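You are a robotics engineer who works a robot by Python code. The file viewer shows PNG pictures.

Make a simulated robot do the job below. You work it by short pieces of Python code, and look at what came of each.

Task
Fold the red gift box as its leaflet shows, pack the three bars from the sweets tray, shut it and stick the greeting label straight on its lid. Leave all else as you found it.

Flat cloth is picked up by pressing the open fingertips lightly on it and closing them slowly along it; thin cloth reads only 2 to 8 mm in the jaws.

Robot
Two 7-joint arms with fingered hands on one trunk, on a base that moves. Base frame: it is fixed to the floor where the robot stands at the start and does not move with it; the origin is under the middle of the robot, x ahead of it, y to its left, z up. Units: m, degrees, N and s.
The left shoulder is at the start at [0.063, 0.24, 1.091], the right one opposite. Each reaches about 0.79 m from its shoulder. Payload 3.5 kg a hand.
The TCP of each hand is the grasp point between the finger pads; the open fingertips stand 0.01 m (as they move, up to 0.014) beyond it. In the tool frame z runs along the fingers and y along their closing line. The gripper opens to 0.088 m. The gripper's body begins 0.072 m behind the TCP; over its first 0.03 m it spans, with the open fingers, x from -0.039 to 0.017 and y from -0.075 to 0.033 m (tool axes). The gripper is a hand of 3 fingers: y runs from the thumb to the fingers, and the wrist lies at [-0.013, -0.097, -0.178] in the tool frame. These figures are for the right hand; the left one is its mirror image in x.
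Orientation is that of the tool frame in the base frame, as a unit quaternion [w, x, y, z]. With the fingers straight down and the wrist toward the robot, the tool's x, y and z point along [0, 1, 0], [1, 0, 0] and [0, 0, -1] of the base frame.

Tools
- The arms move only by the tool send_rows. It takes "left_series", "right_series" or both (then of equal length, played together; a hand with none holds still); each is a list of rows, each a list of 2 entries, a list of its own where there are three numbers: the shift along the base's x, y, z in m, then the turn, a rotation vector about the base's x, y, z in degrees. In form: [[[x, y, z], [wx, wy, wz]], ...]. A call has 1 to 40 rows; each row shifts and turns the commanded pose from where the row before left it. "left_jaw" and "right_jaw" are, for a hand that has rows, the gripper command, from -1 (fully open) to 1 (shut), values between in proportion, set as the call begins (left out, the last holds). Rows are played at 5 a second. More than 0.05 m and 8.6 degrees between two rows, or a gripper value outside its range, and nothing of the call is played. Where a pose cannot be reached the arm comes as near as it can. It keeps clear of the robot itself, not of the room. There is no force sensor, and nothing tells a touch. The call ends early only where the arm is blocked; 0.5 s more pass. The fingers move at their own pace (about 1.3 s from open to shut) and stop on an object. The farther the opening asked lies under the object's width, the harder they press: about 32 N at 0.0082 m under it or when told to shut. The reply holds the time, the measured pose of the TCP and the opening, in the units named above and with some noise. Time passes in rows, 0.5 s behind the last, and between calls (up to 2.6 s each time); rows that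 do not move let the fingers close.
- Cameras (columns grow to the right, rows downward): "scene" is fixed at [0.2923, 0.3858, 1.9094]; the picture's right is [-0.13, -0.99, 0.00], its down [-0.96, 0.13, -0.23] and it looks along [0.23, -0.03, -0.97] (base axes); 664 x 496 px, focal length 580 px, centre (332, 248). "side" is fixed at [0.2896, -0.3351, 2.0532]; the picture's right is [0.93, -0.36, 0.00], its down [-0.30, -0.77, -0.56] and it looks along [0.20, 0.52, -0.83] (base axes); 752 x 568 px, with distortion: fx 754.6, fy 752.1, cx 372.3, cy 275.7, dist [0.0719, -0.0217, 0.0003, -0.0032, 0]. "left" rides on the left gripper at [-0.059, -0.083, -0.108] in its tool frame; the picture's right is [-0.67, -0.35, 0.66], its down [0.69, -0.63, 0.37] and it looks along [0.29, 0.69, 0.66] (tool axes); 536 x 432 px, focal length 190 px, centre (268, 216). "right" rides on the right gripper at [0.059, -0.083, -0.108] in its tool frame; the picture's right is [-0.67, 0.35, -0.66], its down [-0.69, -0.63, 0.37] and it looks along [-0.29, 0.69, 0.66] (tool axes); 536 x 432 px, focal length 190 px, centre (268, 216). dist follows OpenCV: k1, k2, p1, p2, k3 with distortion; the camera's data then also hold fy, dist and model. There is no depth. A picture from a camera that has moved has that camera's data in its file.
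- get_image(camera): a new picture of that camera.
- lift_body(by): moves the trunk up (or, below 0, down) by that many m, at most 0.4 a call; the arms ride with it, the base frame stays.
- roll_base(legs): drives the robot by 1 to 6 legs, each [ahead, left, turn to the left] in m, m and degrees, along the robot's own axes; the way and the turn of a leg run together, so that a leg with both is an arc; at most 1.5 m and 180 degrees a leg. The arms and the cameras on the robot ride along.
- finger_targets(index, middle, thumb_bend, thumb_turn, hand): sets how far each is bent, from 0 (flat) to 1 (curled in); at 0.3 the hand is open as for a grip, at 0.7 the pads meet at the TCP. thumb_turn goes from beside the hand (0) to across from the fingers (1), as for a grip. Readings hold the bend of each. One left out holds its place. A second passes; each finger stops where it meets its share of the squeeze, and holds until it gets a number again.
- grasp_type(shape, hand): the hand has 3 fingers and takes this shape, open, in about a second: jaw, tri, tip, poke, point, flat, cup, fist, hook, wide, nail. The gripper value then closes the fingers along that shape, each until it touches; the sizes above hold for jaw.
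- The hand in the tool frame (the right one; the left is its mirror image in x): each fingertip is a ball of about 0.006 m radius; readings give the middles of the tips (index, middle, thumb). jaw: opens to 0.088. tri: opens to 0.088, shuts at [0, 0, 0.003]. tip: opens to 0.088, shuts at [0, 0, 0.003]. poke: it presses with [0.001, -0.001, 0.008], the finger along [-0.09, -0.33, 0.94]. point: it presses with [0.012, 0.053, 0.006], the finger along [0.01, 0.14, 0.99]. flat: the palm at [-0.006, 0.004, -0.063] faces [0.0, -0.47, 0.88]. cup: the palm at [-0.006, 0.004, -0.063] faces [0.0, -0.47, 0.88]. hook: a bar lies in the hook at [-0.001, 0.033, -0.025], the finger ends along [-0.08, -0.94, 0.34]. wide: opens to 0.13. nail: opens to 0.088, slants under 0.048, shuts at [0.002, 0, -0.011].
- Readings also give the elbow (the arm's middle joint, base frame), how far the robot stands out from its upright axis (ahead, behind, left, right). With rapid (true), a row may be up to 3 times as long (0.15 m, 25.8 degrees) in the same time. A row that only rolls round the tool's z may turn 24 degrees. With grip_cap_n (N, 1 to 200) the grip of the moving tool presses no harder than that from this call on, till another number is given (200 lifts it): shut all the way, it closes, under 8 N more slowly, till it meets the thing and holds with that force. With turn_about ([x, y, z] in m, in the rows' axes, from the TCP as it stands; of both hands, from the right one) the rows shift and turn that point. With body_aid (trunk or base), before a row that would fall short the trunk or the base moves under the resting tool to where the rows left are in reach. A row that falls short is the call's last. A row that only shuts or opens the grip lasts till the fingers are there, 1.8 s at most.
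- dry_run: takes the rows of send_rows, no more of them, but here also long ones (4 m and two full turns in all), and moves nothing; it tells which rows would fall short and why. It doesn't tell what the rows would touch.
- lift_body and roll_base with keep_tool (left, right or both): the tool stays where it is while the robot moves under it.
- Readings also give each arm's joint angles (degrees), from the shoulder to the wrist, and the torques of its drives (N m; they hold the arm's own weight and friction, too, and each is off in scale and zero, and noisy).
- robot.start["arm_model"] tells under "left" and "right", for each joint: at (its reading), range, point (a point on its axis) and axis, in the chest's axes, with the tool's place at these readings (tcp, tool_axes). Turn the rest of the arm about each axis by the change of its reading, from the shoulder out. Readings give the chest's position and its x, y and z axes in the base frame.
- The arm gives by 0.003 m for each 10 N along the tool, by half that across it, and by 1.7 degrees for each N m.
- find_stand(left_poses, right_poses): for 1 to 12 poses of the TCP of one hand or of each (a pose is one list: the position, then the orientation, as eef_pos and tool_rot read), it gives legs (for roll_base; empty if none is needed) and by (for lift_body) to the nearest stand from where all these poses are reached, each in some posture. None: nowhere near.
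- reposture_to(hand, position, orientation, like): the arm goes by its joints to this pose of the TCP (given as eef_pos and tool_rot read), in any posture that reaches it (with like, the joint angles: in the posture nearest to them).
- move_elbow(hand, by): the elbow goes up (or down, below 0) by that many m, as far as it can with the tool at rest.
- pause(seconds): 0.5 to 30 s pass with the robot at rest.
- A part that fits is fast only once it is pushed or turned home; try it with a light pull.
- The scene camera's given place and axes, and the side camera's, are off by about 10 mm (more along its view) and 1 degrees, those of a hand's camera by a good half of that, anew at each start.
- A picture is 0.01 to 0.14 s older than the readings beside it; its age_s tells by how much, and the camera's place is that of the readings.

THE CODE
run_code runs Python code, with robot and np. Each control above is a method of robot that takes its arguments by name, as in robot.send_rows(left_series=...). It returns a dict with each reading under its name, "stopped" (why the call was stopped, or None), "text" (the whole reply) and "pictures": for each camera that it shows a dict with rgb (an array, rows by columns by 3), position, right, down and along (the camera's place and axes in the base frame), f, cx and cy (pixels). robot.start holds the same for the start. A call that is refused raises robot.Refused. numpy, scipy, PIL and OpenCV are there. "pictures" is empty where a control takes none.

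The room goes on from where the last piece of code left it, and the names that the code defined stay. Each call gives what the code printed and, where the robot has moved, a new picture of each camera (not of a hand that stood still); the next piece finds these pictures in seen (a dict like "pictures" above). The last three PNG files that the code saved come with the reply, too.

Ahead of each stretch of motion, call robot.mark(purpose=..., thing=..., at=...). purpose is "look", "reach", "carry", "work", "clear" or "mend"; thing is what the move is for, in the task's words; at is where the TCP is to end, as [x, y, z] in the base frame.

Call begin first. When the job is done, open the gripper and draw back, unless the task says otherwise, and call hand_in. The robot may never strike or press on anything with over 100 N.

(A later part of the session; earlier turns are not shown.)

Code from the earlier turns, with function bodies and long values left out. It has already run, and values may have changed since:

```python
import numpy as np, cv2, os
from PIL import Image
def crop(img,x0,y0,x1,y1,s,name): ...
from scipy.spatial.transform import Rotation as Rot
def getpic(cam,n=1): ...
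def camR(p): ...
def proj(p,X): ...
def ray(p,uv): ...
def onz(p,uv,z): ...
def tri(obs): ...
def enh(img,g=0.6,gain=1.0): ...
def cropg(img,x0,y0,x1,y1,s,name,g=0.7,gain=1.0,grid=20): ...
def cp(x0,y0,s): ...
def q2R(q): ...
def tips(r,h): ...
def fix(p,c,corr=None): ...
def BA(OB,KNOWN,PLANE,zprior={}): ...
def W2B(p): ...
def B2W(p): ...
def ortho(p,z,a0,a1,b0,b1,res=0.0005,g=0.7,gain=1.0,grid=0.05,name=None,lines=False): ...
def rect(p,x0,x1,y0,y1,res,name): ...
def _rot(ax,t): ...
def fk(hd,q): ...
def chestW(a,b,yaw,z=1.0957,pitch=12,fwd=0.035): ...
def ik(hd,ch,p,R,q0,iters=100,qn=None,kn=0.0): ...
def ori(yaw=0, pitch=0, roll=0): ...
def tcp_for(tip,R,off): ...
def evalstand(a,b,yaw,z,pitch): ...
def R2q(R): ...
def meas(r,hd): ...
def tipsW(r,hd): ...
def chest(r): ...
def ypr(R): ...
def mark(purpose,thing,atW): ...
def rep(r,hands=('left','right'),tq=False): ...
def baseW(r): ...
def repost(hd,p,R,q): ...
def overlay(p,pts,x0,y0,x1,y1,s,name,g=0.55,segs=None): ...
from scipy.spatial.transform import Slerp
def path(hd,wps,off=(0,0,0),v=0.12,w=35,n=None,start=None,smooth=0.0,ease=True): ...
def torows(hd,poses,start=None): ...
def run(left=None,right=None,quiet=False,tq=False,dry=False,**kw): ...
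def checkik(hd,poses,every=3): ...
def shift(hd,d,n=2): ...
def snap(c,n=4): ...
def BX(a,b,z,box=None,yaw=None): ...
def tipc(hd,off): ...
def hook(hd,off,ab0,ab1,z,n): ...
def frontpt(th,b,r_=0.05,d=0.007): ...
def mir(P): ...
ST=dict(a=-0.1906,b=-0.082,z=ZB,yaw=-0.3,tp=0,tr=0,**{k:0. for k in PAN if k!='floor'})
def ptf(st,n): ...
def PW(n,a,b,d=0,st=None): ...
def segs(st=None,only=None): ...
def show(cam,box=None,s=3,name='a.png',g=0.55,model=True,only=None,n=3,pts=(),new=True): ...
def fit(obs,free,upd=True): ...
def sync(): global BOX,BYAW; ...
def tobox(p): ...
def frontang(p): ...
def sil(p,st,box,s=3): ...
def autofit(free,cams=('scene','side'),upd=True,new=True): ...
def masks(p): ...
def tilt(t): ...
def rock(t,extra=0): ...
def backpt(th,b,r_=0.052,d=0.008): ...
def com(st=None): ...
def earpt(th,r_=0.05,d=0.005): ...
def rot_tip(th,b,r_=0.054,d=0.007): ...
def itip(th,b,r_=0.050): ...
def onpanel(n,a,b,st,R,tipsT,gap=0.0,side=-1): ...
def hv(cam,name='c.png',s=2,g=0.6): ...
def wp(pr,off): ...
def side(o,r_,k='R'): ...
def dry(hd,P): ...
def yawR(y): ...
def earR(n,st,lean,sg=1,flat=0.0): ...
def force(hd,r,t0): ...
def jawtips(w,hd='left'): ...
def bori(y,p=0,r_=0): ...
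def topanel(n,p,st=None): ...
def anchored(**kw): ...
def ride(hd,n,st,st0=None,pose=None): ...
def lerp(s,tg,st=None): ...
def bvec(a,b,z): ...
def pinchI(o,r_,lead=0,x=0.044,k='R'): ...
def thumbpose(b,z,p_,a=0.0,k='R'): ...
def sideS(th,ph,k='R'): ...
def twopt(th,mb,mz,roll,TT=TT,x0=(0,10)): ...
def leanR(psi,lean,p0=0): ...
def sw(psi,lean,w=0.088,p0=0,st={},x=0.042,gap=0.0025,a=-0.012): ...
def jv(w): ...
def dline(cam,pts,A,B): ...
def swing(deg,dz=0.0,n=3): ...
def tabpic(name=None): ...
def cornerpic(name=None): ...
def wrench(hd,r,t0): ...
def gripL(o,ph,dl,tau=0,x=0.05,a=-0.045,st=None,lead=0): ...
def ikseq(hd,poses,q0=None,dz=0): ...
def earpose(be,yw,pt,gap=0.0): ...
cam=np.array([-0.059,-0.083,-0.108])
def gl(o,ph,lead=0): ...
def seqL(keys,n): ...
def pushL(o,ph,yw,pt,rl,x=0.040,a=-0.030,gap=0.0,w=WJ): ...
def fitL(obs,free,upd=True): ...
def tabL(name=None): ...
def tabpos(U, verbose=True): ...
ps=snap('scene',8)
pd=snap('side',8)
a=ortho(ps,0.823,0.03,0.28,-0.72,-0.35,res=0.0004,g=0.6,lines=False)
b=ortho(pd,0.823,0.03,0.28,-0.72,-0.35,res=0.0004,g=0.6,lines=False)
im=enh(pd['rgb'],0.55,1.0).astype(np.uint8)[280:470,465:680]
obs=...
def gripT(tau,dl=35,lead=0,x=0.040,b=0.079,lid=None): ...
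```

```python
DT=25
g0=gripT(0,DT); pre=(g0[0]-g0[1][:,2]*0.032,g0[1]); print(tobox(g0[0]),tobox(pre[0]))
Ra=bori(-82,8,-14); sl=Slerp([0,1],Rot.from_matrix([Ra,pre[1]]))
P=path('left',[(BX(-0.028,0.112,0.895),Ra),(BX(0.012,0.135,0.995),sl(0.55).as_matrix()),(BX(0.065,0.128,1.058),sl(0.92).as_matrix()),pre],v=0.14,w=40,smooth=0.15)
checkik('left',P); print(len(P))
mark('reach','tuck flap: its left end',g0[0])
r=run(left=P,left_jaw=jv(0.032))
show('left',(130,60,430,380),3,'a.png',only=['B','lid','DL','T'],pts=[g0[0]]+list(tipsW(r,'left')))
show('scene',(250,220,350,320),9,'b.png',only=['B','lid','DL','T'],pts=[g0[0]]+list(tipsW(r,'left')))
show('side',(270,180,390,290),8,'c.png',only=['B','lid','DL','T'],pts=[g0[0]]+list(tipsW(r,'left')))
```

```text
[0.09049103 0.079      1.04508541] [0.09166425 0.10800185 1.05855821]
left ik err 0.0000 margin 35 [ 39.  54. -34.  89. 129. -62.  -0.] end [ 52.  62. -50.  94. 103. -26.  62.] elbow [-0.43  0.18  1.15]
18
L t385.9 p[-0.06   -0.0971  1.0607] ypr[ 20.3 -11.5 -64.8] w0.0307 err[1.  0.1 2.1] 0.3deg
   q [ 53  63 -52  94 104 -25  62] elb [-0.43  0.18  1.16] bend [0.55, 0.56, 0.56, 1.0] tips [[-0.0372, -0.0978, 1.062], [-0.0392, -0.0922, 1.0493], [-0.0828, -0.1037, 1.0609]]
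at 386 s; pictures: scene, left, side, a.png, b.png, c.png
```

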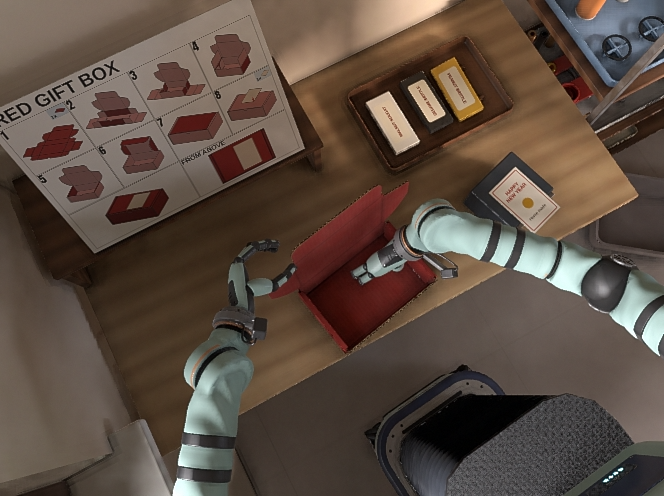

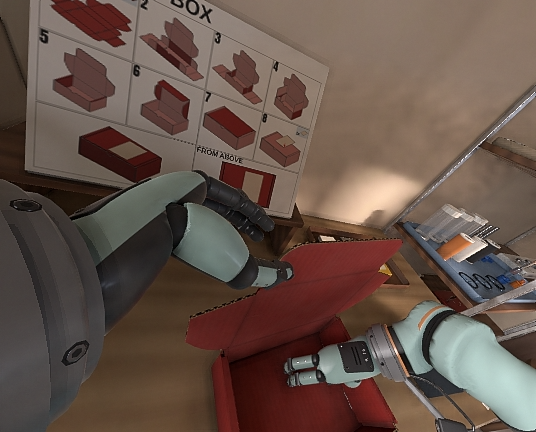

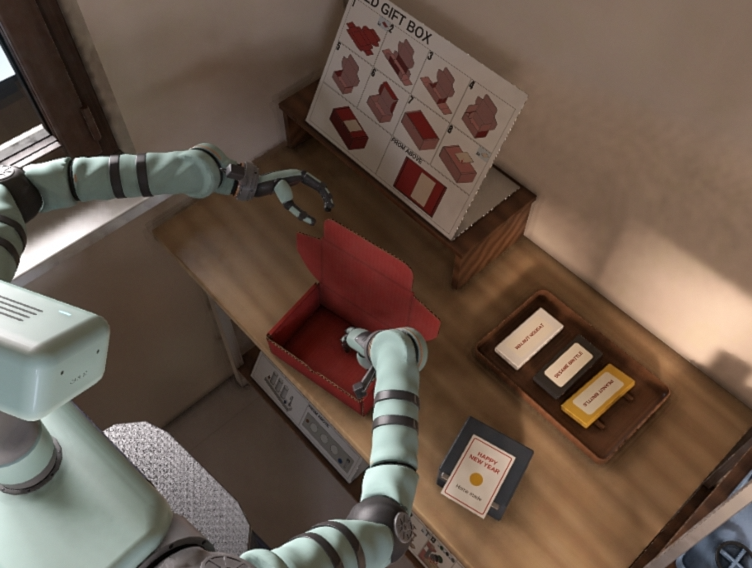

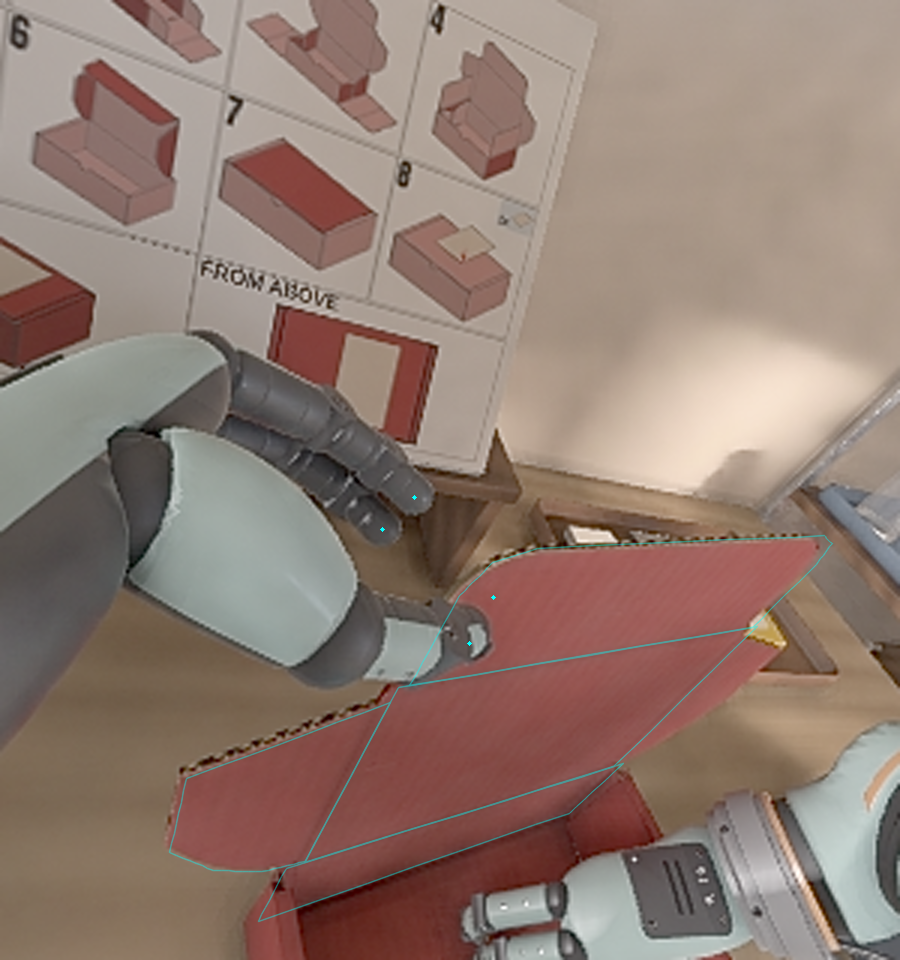

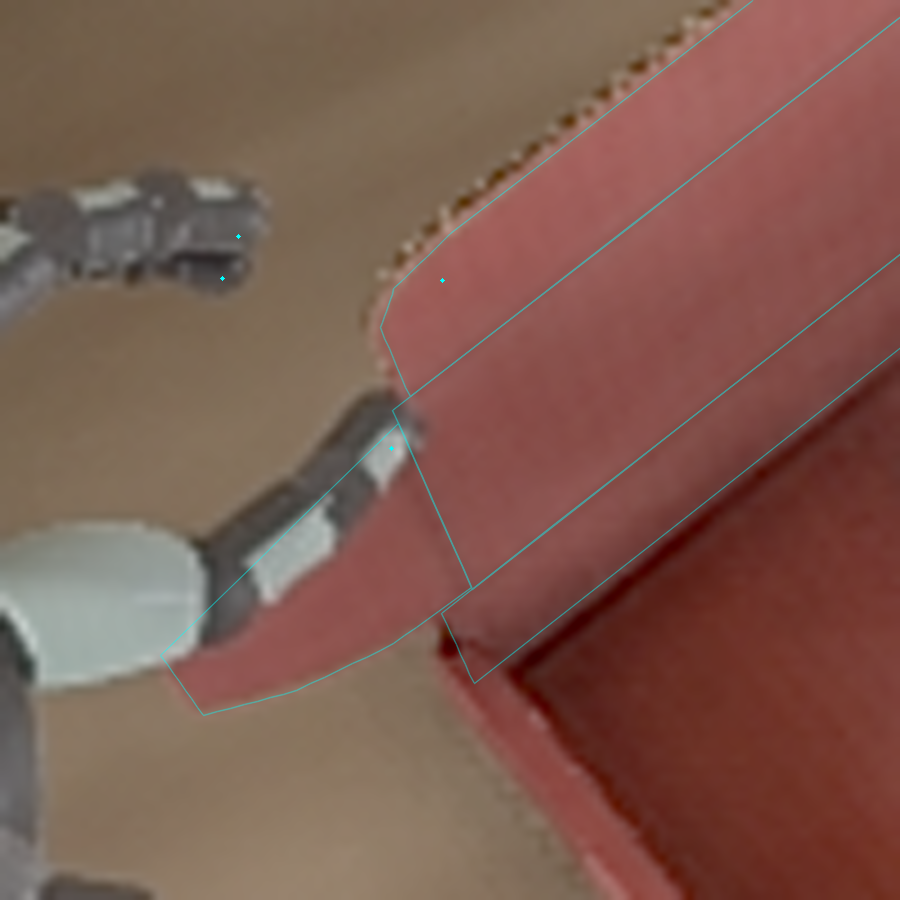

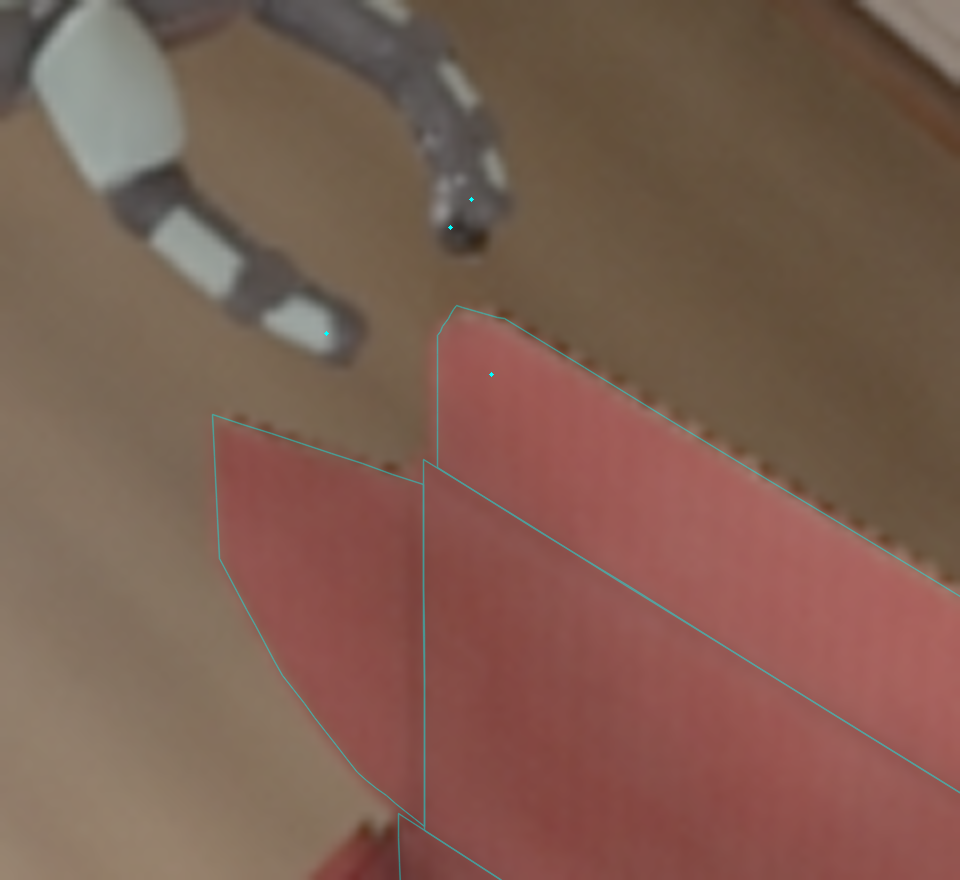

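```python
LEAF=snap('left',10)
def gt(tau,lead=0): return gripT(tau,DT,lead=lead,b=0.078)
P=path('left',[gt(0)],n=4); r=run(left=P,quiet=True)
r=run(left=[P[-1]],left_jaw=1,grip_cap_n=200,quiet=True); tL0=np.array(r['left_joint torques'])
def seq2(keys,n):
    keys=np.array(keys,float); d=np.r_[0,np.cumsum(np.abs(np.diff(keys,axis=0)).sum(1)+1e-6)]
    s=np.arange(1,n+1)/n; s=0.6*s+0.4*(3*s**2-2*s**3)
    return [tuple(np.interp(t*d[-1],d,keys[:,k]) for k in range(keys.shape[1])) for t in s]
P=[gt(*k) for k in seq2([(0,0),(8,10),(22,16),(50,15)],11)]
mark('work','tuck flap: fold it',P[-1][0])
r=run(left=P); rep(r,['right'])
ST['T']=50
show('left',(130,60,480,400),3,'a.png',only=['B','lid','DL','T'])
show('side',(260,180,460,380),5,'c.png',only=['B','lid','DL','DR','T','F'],pts=list(tipsW(r,'left')))
```

```text
L t391.9 p[-0.0904 -0.1316  1.0394] ypr[-52.   76.7 -26.8] w0.0003 err[-2.   1.   5.1] 0.5deg
   q [ 32  46 -42  91  27  33  39] elb [-0.47  0.14  1.04] bend [0.67, 0.72, 0.75, 0.98] tips [[-0.0873, -0.1361, 1.0474], [-0.0827, -0.1273, 1.0356], [-0.0947, -0.136, 1.0415]]
R t391.9 p[-0.1168 -0.2591  0.8125] ypr[81.4  0.8 -0.4] w0.0576 err[ 0.9 -0.1  8. ] 0.9deg
   q [ 46  15 -38  65  82 -72 -25] elb [-0.34 -0.54  1.01] bend [0.43, 0.43, 0.45, 0.99] tips [[-0.1169, -0.2227, 0.8096], [-0.1021, -0.2252, 0.8092], [-0.1215, -0.2947, 0.8102]]
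at 392 s; pictures: scene, right, left, side, a.png, c.png
```

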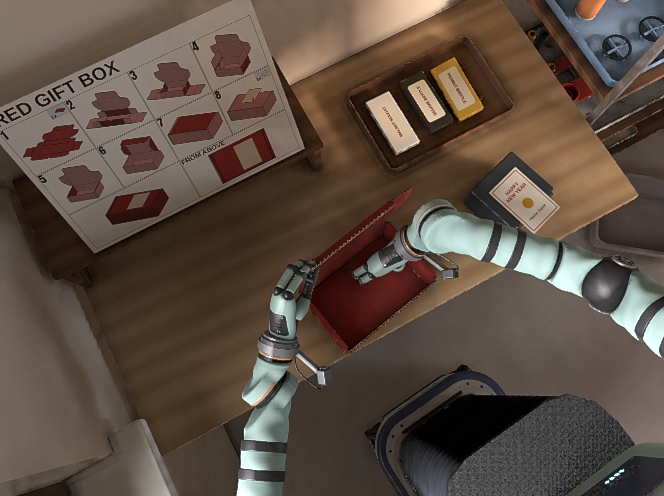

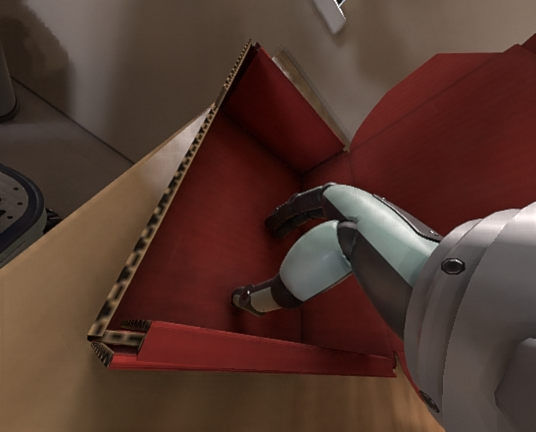

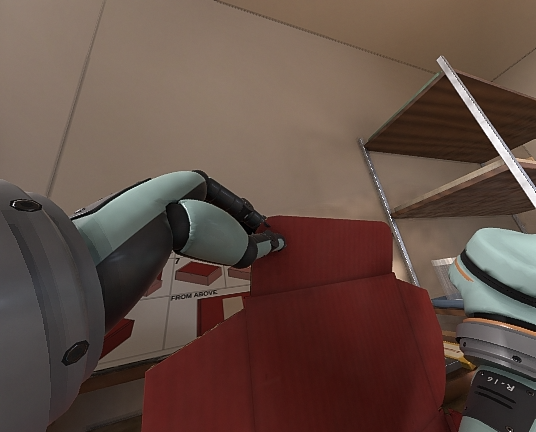

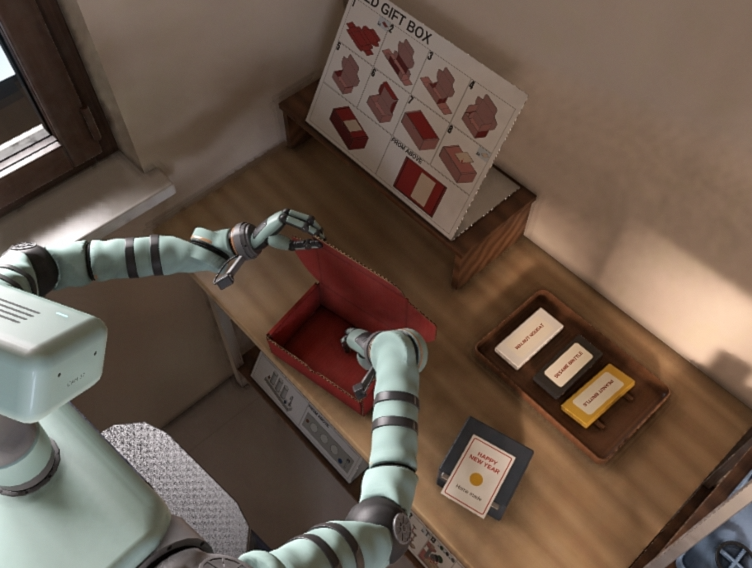

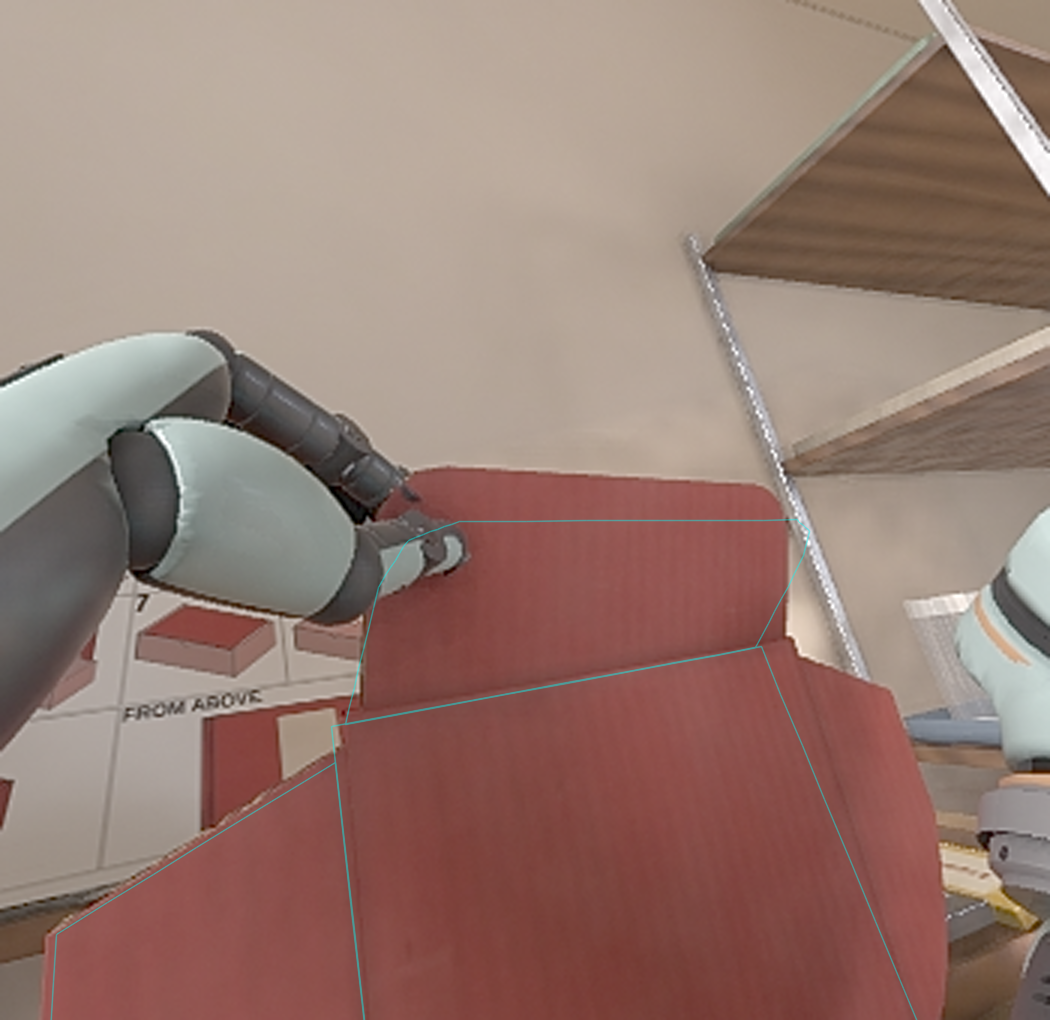

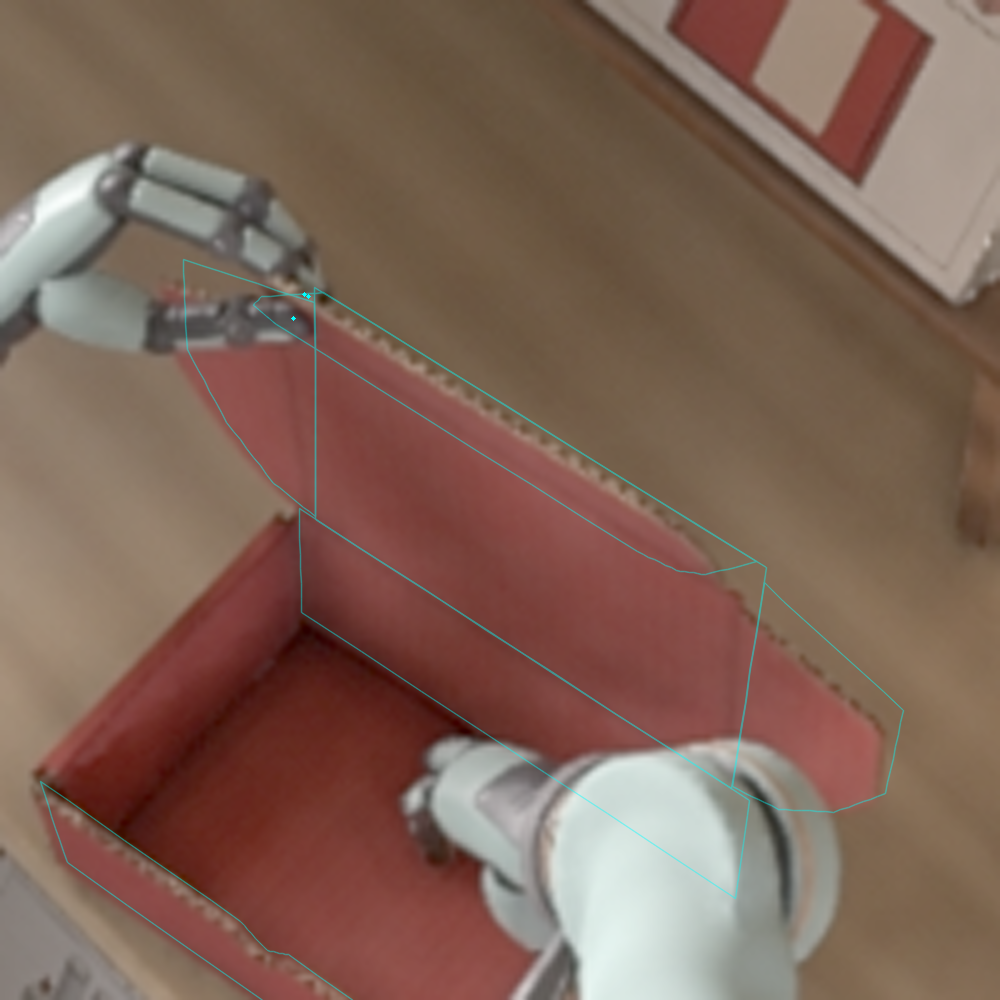

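```python
obs=[('left',(340,708),'lid',0.2735,0.097),('left',(793,638),'lid',0.2735,-0.097),('left',(48,935),'DL',0.246,0.157),('left',(888,688),'DR',0.246,-0.157),('left',(755,485),'T',0.335,-0.075),('left',(455,466),'T',0.335,0.075),
('side',(880,730),'DR',0.246,-0.157),('side',(165,292),'DL',0.246,0.157)]
fitL(obs,['lid','T','B'])
Rp,t=ptf(ST,'T'); print([np.round(Rp.T@(x-t),4) for x in tipsW(r,'left')], np.round(Rp.T@(meas(r,'left')[0]-t),4))
print(wrench('left',r,tL0))
show('left',(130,60,480,400),3,'a.png',only=['B','lid','DL','DR','T'],new=False)
```

```text
{'lid': 0.979, 'T': 23.714, 'B': 88.3508} [ 2.8  5.2 -1.   1.1  1.6  4.8  1.5  1.   4.   1.8 -5.9  4.   0.9  0.3
 -0.5 -3. ]
[array([ 0.3171,  0.0744, -0.0032]), array([ 0.304 ,  0.0822, -0.0042]), array([0.3146, 0.0758, 0.0058])] [0.3107 0.0794 0.002 ]
(array([-9.99,  0.65, -8.33]), array([0.259, 0.515, 2.048]), array([-6.02, -1.09, -5.24, -0.9 , -0.54, -1.72, -0.34]))
at 392 s; pictures: a.png
```

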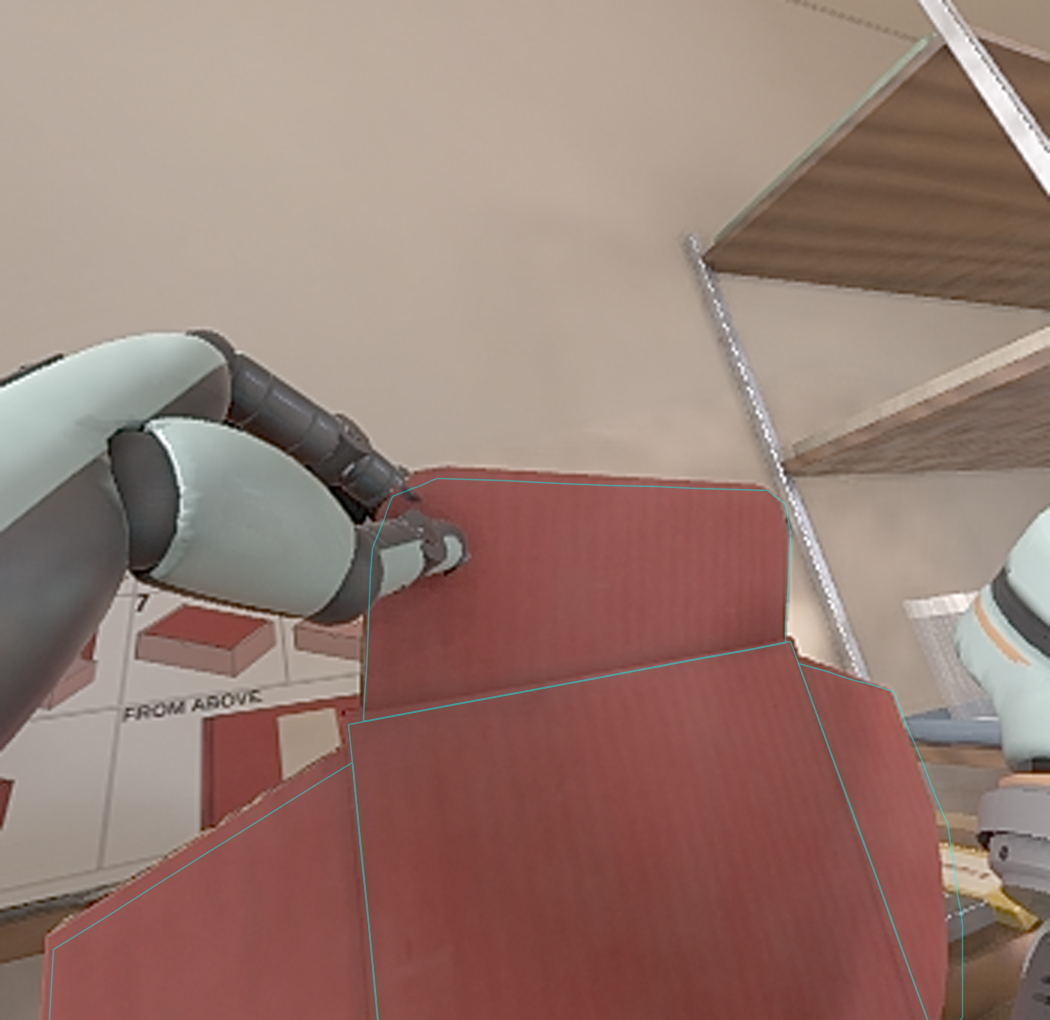

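```python
ST.update(B=87,lid=-1)
def gt(tau,lead=0,x=0.038): return gripT(tau,DT,lead=lead,b=0.079,x=x)
P=path('left',[gt(68,16),gt(82,14),gt(96,12),gt(110,10)],w=22,v=0.03,smooth=0.1); print(len(P))
r=run(left=P); rep(r,['right']); print(wrench('left',r,tL0))
ST['T']=110
show('left',(130,60,480,400),3,'a.png',only=['B','lid','DL','DR','T'])
show('side',(260,180,460,380),5,'c.png',only=['B','lid','DL','DR','T','F'],pts=list(tipsW(r,'left')))
```

```text
16
L t395.6 p[-0.1024 -0.1333  0.9965] ypr[-52.  102.2  23.1] w0.0003 err[-1.3  0.5  0.4] 0.6deg
   q [ 44  26 -45  38 -27 114 -14] elb [-0.4   0.04  1.02] bend [0.67, 0.7, 0.73, 0.98] tips [[-0.1081, -0.1406, 1.0023], [-0.095, -0.1307, 1.0046], [-0.1035, -0.1356, 0.9948]]
R t395.6 p[-0.1164 -0.2591  0.8125] ypr[81.6  0.8 -0.2] w0.0576 err[ 1.2 -0.2  8. ] 0.8deg
   q [ 46  15 -39  66  82 -72 -25] elb [-0.34 -0.54  1.01] bend [0.43, 0.43, 0.45, 0.99] tips [[-0.1167, -0.2227, 0.8097], [-0.1015, -0.2245, 0.81], [-0.1218, -0.296, 0.8099]]
(array([-11.4 ,   0.4 ,   2.81]), array([1.49 , 1.499, 2.269]), array([-1.87, -1.24, -4.35,  0.12, -0.16, -0.82,  0.06]))
at 396 s; pictures: scene, left, side, a.png, c.png
```

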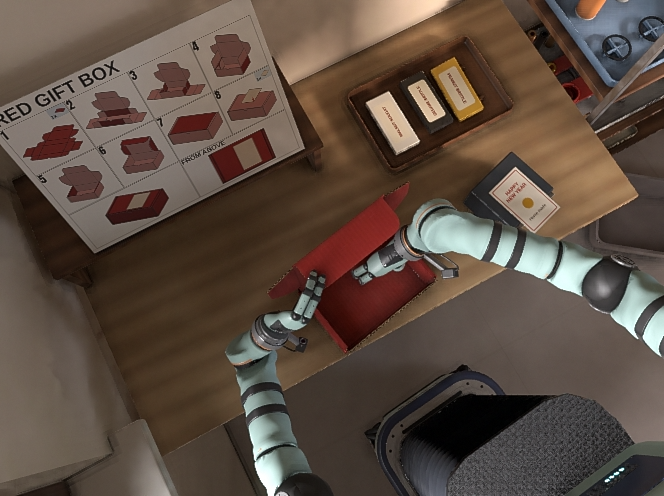

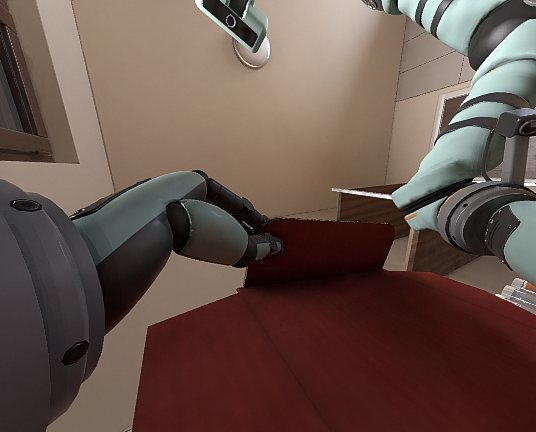

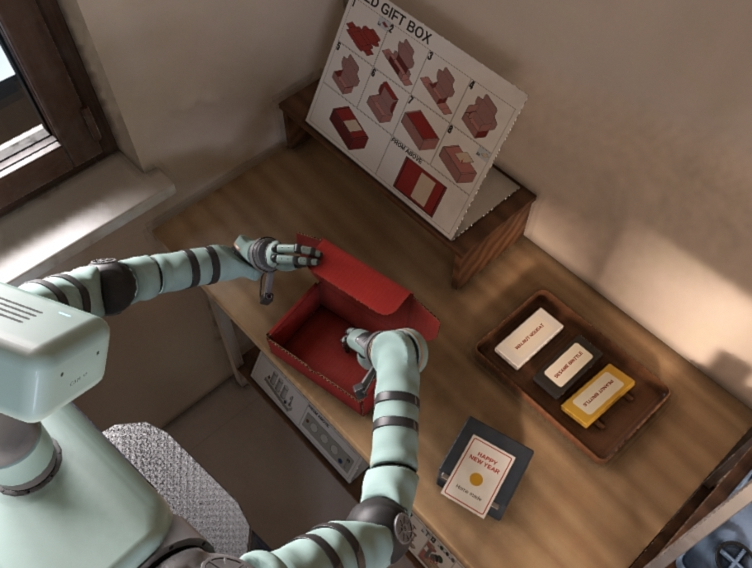

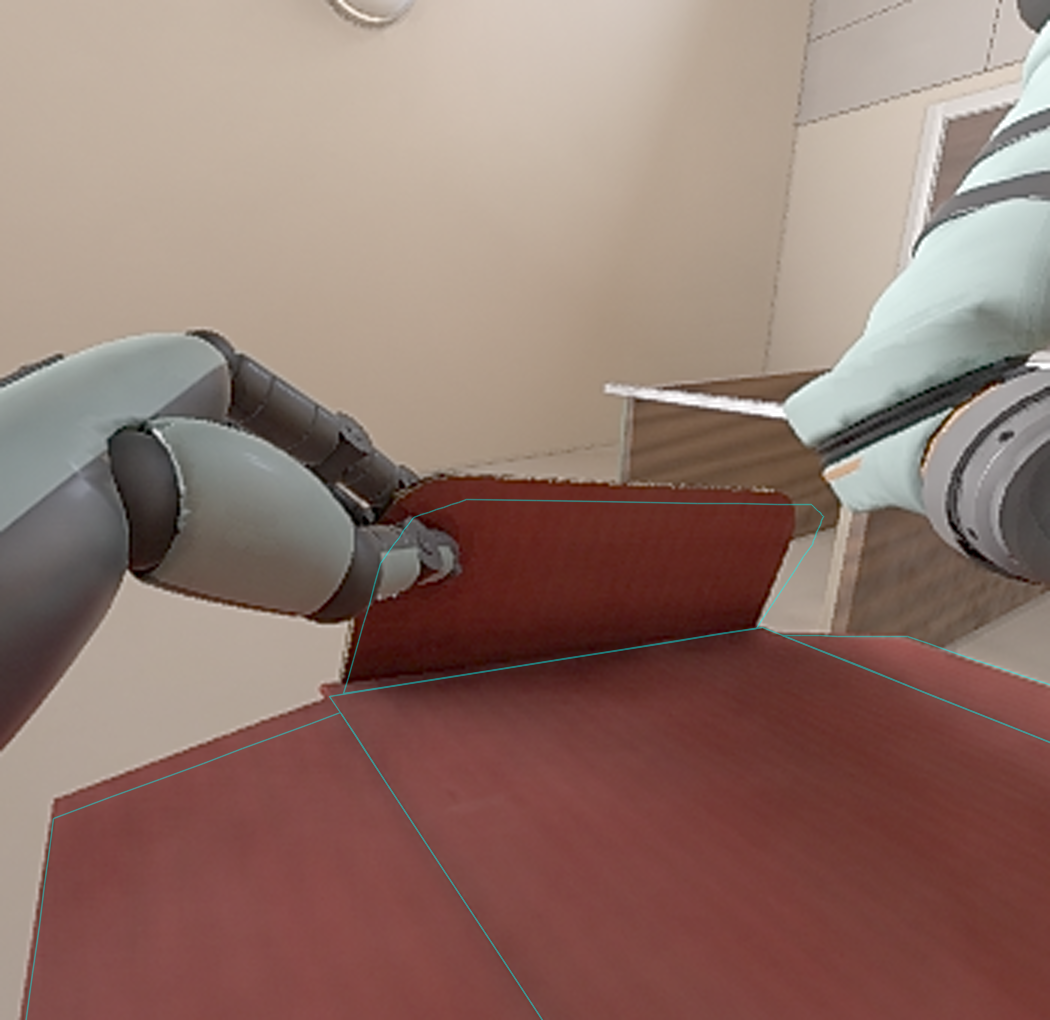

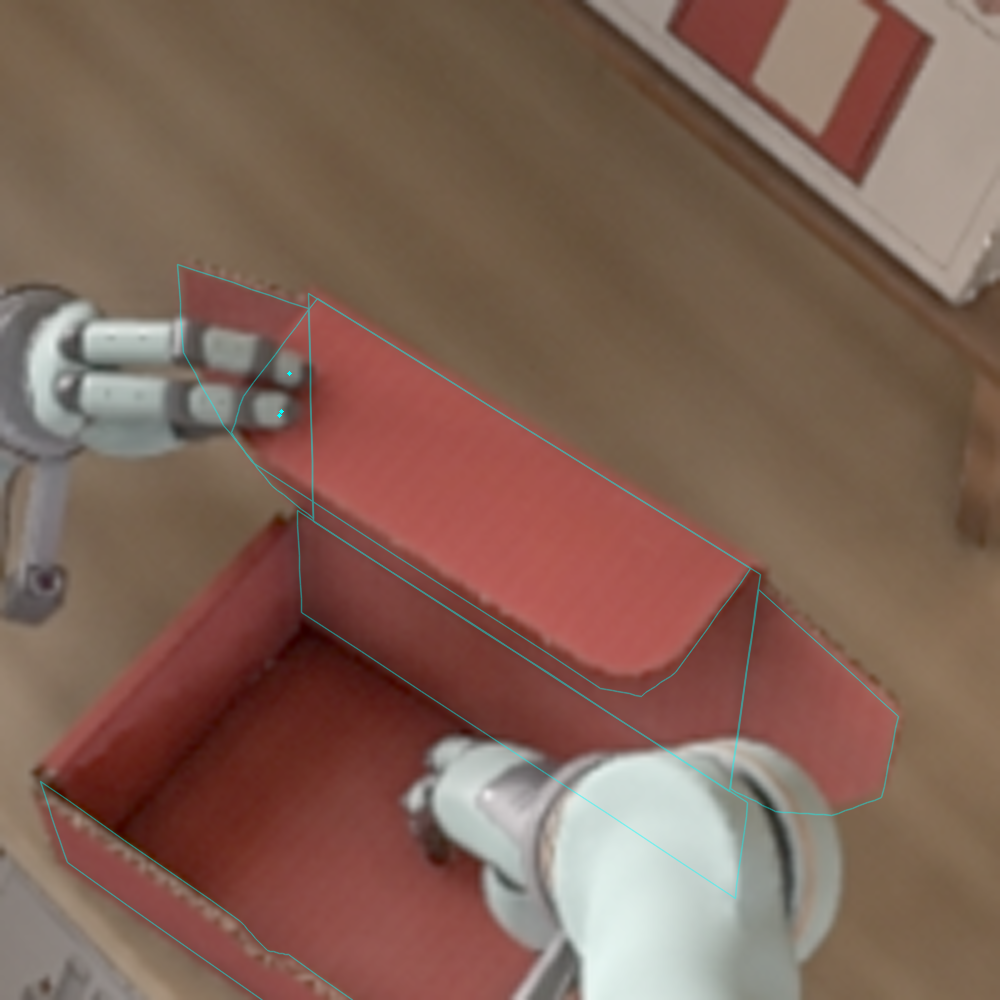

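```python
def hs(hd,yw=0,dn=25,tilt=0):
    """handshake pose beside the lid: fingers toward the middle and dn degrees down, thumb toward the robot"""
    s=1 if hd=='left' else -1; d=np.radians(dn)
    z=np.array([0,-s*np.cos(d),-np.sin(d)]); y=np.array([1.,0,0])
    return yawR(ST['yaw'])@Rot.from_euler('y',-tilt,degrees=True).as_matrix()@yawR(s*yw)@np.column_stack([np.cross(y,z),y,z])
WD=0.07
def flap(hd,th,yw=0,d=0.047,rr=0.056,gap=0.0,w=WD,st={},tilt=0,dn=25):
    n='DL' if hd=='left' else 'DR'; s=1 if hd=='left' else -1
    return onpanel(n,0.1385+rr,s*(0.097+d),dict(st,**{n:th}),hs(hd,yw,dn,tilt),jawtips(w,hd)[0],gap=gap)
ST.update(B=86.5,lid=-1,T=55)
Pa=path('left',[gt(85,8),gt(62,4)],w=40,smooth=0.1)
p,R=Pa[-1]; out=(p-R[:,2]*0.032,R)
Pa+=path('left',[out],start=Pa[-1],n=3)
f0=flap('left',0,gap=0.008)
Pb=path('left',[(BX(0.052,0.165,1.01),Slerp([0,1],Rot.from_matrix([R,f0[1]]))(0.6).as_matrix()),(f0[0]+bvec(0.004,0.036,0.022),f0[1]),f0],start=Pa[-1],v=0.12,w=35,smooth=0.15)
fL,tLh=jawtips(WD,'left')
for p,R in Pb: print(np.round(tobox(p+R@fL[0]),3),np.round(tobox(p+R@fL[1]),3),np.round(tobox(p+R@tLh),3))
for o_ in ikseq('left',Pa+Pb)[::4]: print(*o_)
print(tobox(PW('DL',0.246,0.157)),tobox(PW('DL',0.195,0.157)))
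```

```text
[0.061 0.109 1.067] [0.072 0.115 1.061] [0.021 0.113 0.996]
[0.065 0.115 1.063] [0.075 0.121 1.056] [0.019 0.119 0.995]
[0.07  0.123 1.058] [0.079 0.129 1.049] [0.018 0.127 0.994]
[0.074 0.132 1.052] [0.083 0.138 1.043] [0.017 0.136 0.993]
[0.079 0.141 1.045] [0.087 0.147 1.035] [0.016 0.145 0.993]
[0.084 0.15  1.038] [0.09  0.156 1.027] [0.015 0.154 0.993]
[0.088 0.159 1.027] [0.093 0.165 1.016] [0.015 0.163 0.99 ]
[0.091 0.165 1.011] [0.095 0.17  0.999] [0.014 0.168 0.981]
[0.094 0.169 0.992] [0.097 0.175 0.979] [0.015 0.173 0.971]
[0.096 0.173 0.973] [0.098 0.179 0.96 ] [0.015 0.177 0.961]
[0.097 0.172 0.957] [0.097 0.178 0.944] [0.015 0.176 0.952]
[0.097 0.164 0.946] [0.097 0.17  0.933] [0.015 0.168 0.942]
[0.095 0.152 0.938] [0.095 0.157 0.925] [0.013 0.155 0.935]
[0.094 0.141 0.932] [0.094 0.147 0.919] [0.012 0.145 0.928]
[ 43  27 -44  42 -23 108  -8] 0.0 39 [-0.41  0.05  1.02] [-0.15  0.03  0.89]
[ 33  37 -42  72   2  66  22] 0.0 59 [-0.46  0.1   1.01] [-0.2   0.02  0.92]
[ 30  44 -41  88  21  36  40] 0.0 55 [-0.48  0.13  1.03] [-0.22  0.01  0.97]
[ 27  50 -40  93  24  35  44] 0.0 51 [-0.5   0.16  1.04] [-0.24  0.05  0.98]
[ 30  61 -44  97  37  22  61] 0.0 47 [-0.51  0.19  1.08] [-0.25  0.08  1.01]
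[ 45  70 -67  94  41  18  88] 0.0 49 [-0.48  0.21  1.15] [-0.24  0.11  1.02]
[ 53  67 -80  89  41  17 100] 0.0 54 [-0.45  0.19  1.16] [-0.23  0.09  1.  ]
[0.08053751 0.15697828 0.97816656] [0.07653609 0.15697828 0.92732378]
at 396 s; pictures: none, as the robot has not moved
```

```python
mark('clear','tuck flap: let go',out[0]); r=run(left=Pa,left_jaw=jv(0.016),quiet=True)
mark('reach','left dust flap: its back',f0[0]); r=run(left=Pb,left_jaw=jv(WD))
show('left',(130,60,480,400),3,'a.png',only=['B','lid','DL','DR','T'],pts=list(tipsW(r,'left')))
show('scene',(230,170,450,370),4,'c.png',only=['B','lid','DL','DR','T','F'],pts=list(tipsW(r,'left')))
```

```text
L t401.8 p[-0.1065 -0.0686  0.9288] ypr[ 10.1   0.1 -65.1] w0.0697 err[-0.9 -1.9  0.3] 0.1deg
   q [ 51  66 -76  91  44  13  97] elb [-0.45  0.19  1.15] bend [0.38, 0.39, 0.38, 0.99] tips [[-0.0659, -0.0672, 0.9313], [-0.0677, -0.0605, 0.9188], [-0.1479, -0.0787, 0.9271]]
at 402 s; pictures: scene, left, side, a.png, c.png
```

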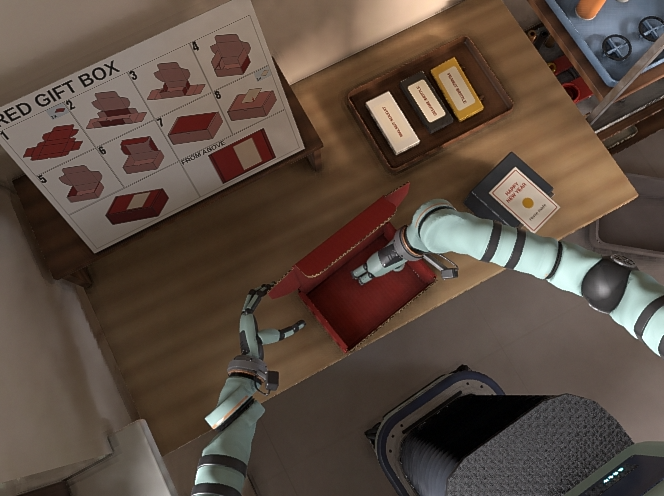

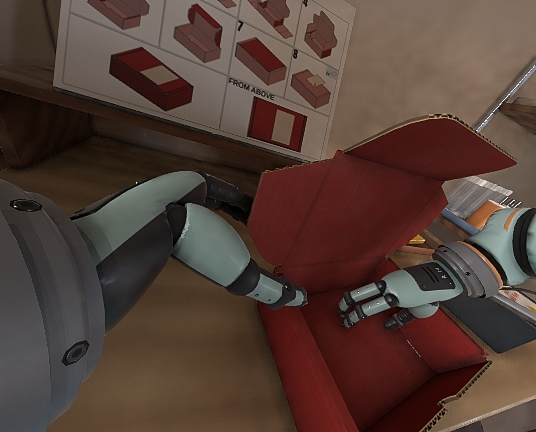

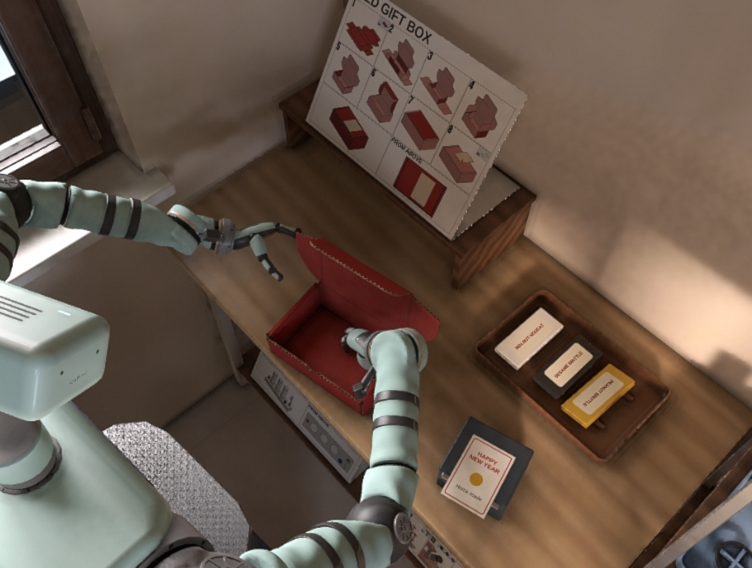

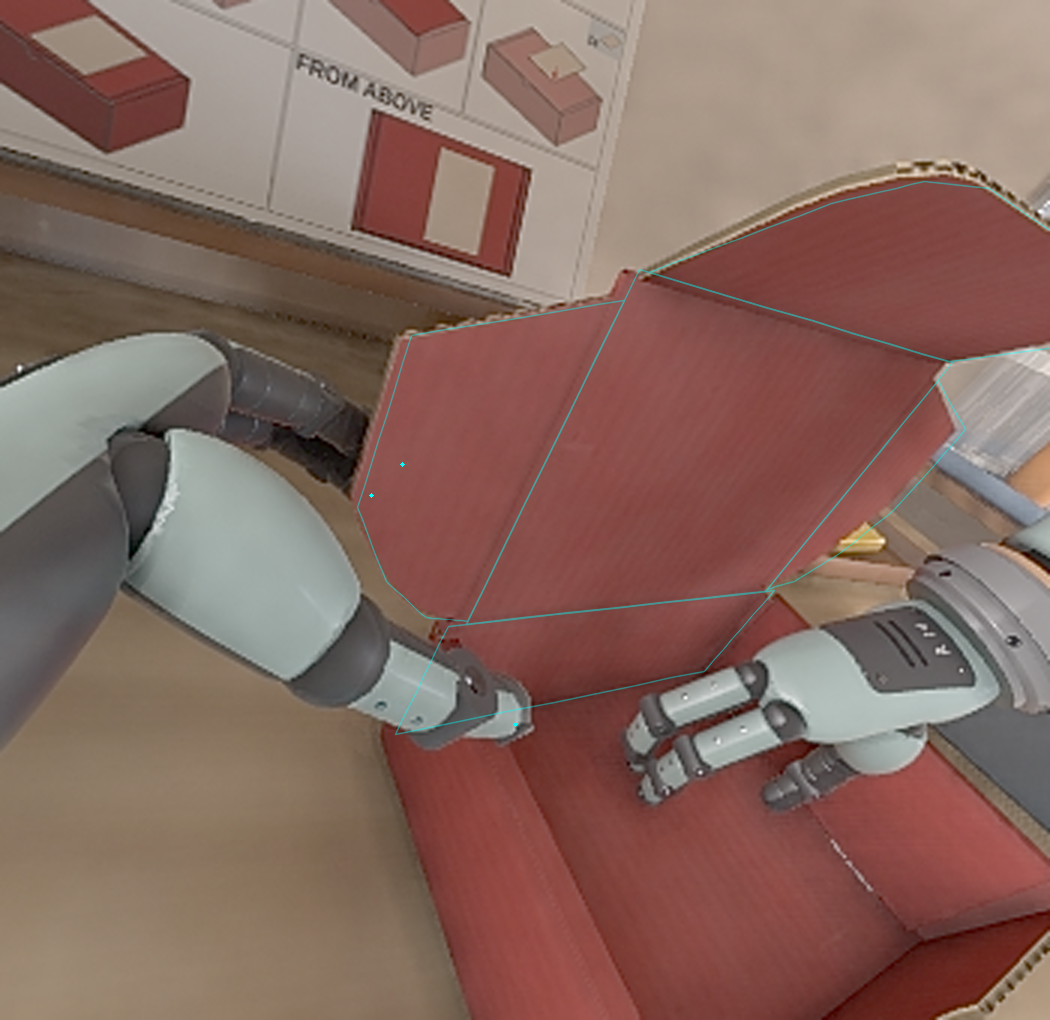

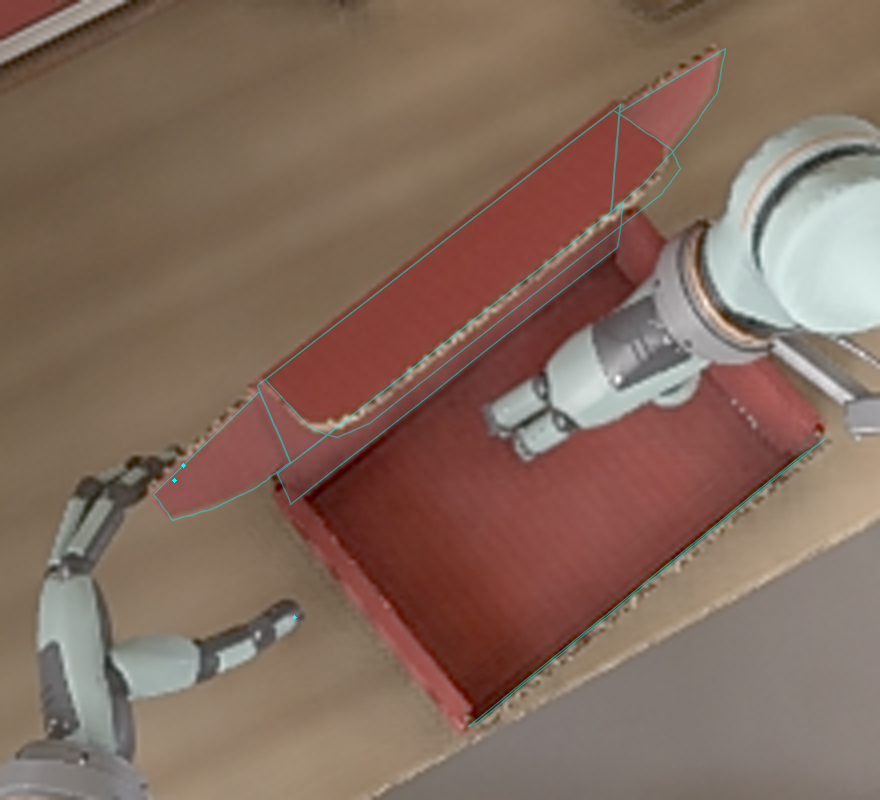

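```python
LEAF2=snap('left',10); ST['T']=53
P=path('left',[flap('left',0,d=0.048),flap('left',18,3,d=0.047),flap('left',36,6,d=0.046),flap('left',55,9,d=0.044)],v=0.035,smooth=0.1)
mark('work','left dust flap: fold it',flap('left',98,15)[0])
r=run(left=P); rep(r,['right']); ST['DL']=55
show('left',(130,60,480,400),3,'a.png',only=['B','lid','DL','DR','T'],pts=list(tipsW(r,'left')))
show('scene',(230,170,450,370),4,'c.png',only=['B','lid','DL','DR','T','F'],pts=list(tipsW(r,'left')))
```

```text
L t404.3 p[-0.1466 -0.0923  0.9325] ypr[ 19.6  -0.3 -64.8] w0.0712 err[0.8 2.3 0.3] 0.3deg
   q [ 18  54 -35 108  42 -19  94] elb [-0.54  0.18  1.03] bend [0.38, 0.37, 0.38, 0.98] tips [[-0.1051, -0.0836, 0.9358], [-0.1077, -0.0778, 0.9229], [-0.1858, -0.1088, 0.9309]]
R t404.3 p[-0.1176 -0.2573  0.8126] ypr[81.6  0.7 -0.2] w0.0591 err[0.  1.6 8.1] 0.9deg
   q [ 46  15 -39  66  82 -72 -24] elb [-0.34 -0.55  1.01] bend [0.43, 0.43, 0.43, 0.99] tips [[-0.1178, -0.221, 0.8097], [-0.1035, -0.2226, 0.8095], [-0.1228, -0.2937, 0.8105]]
at 404 s; pictures: scene, left, side, a.png, c.png
```

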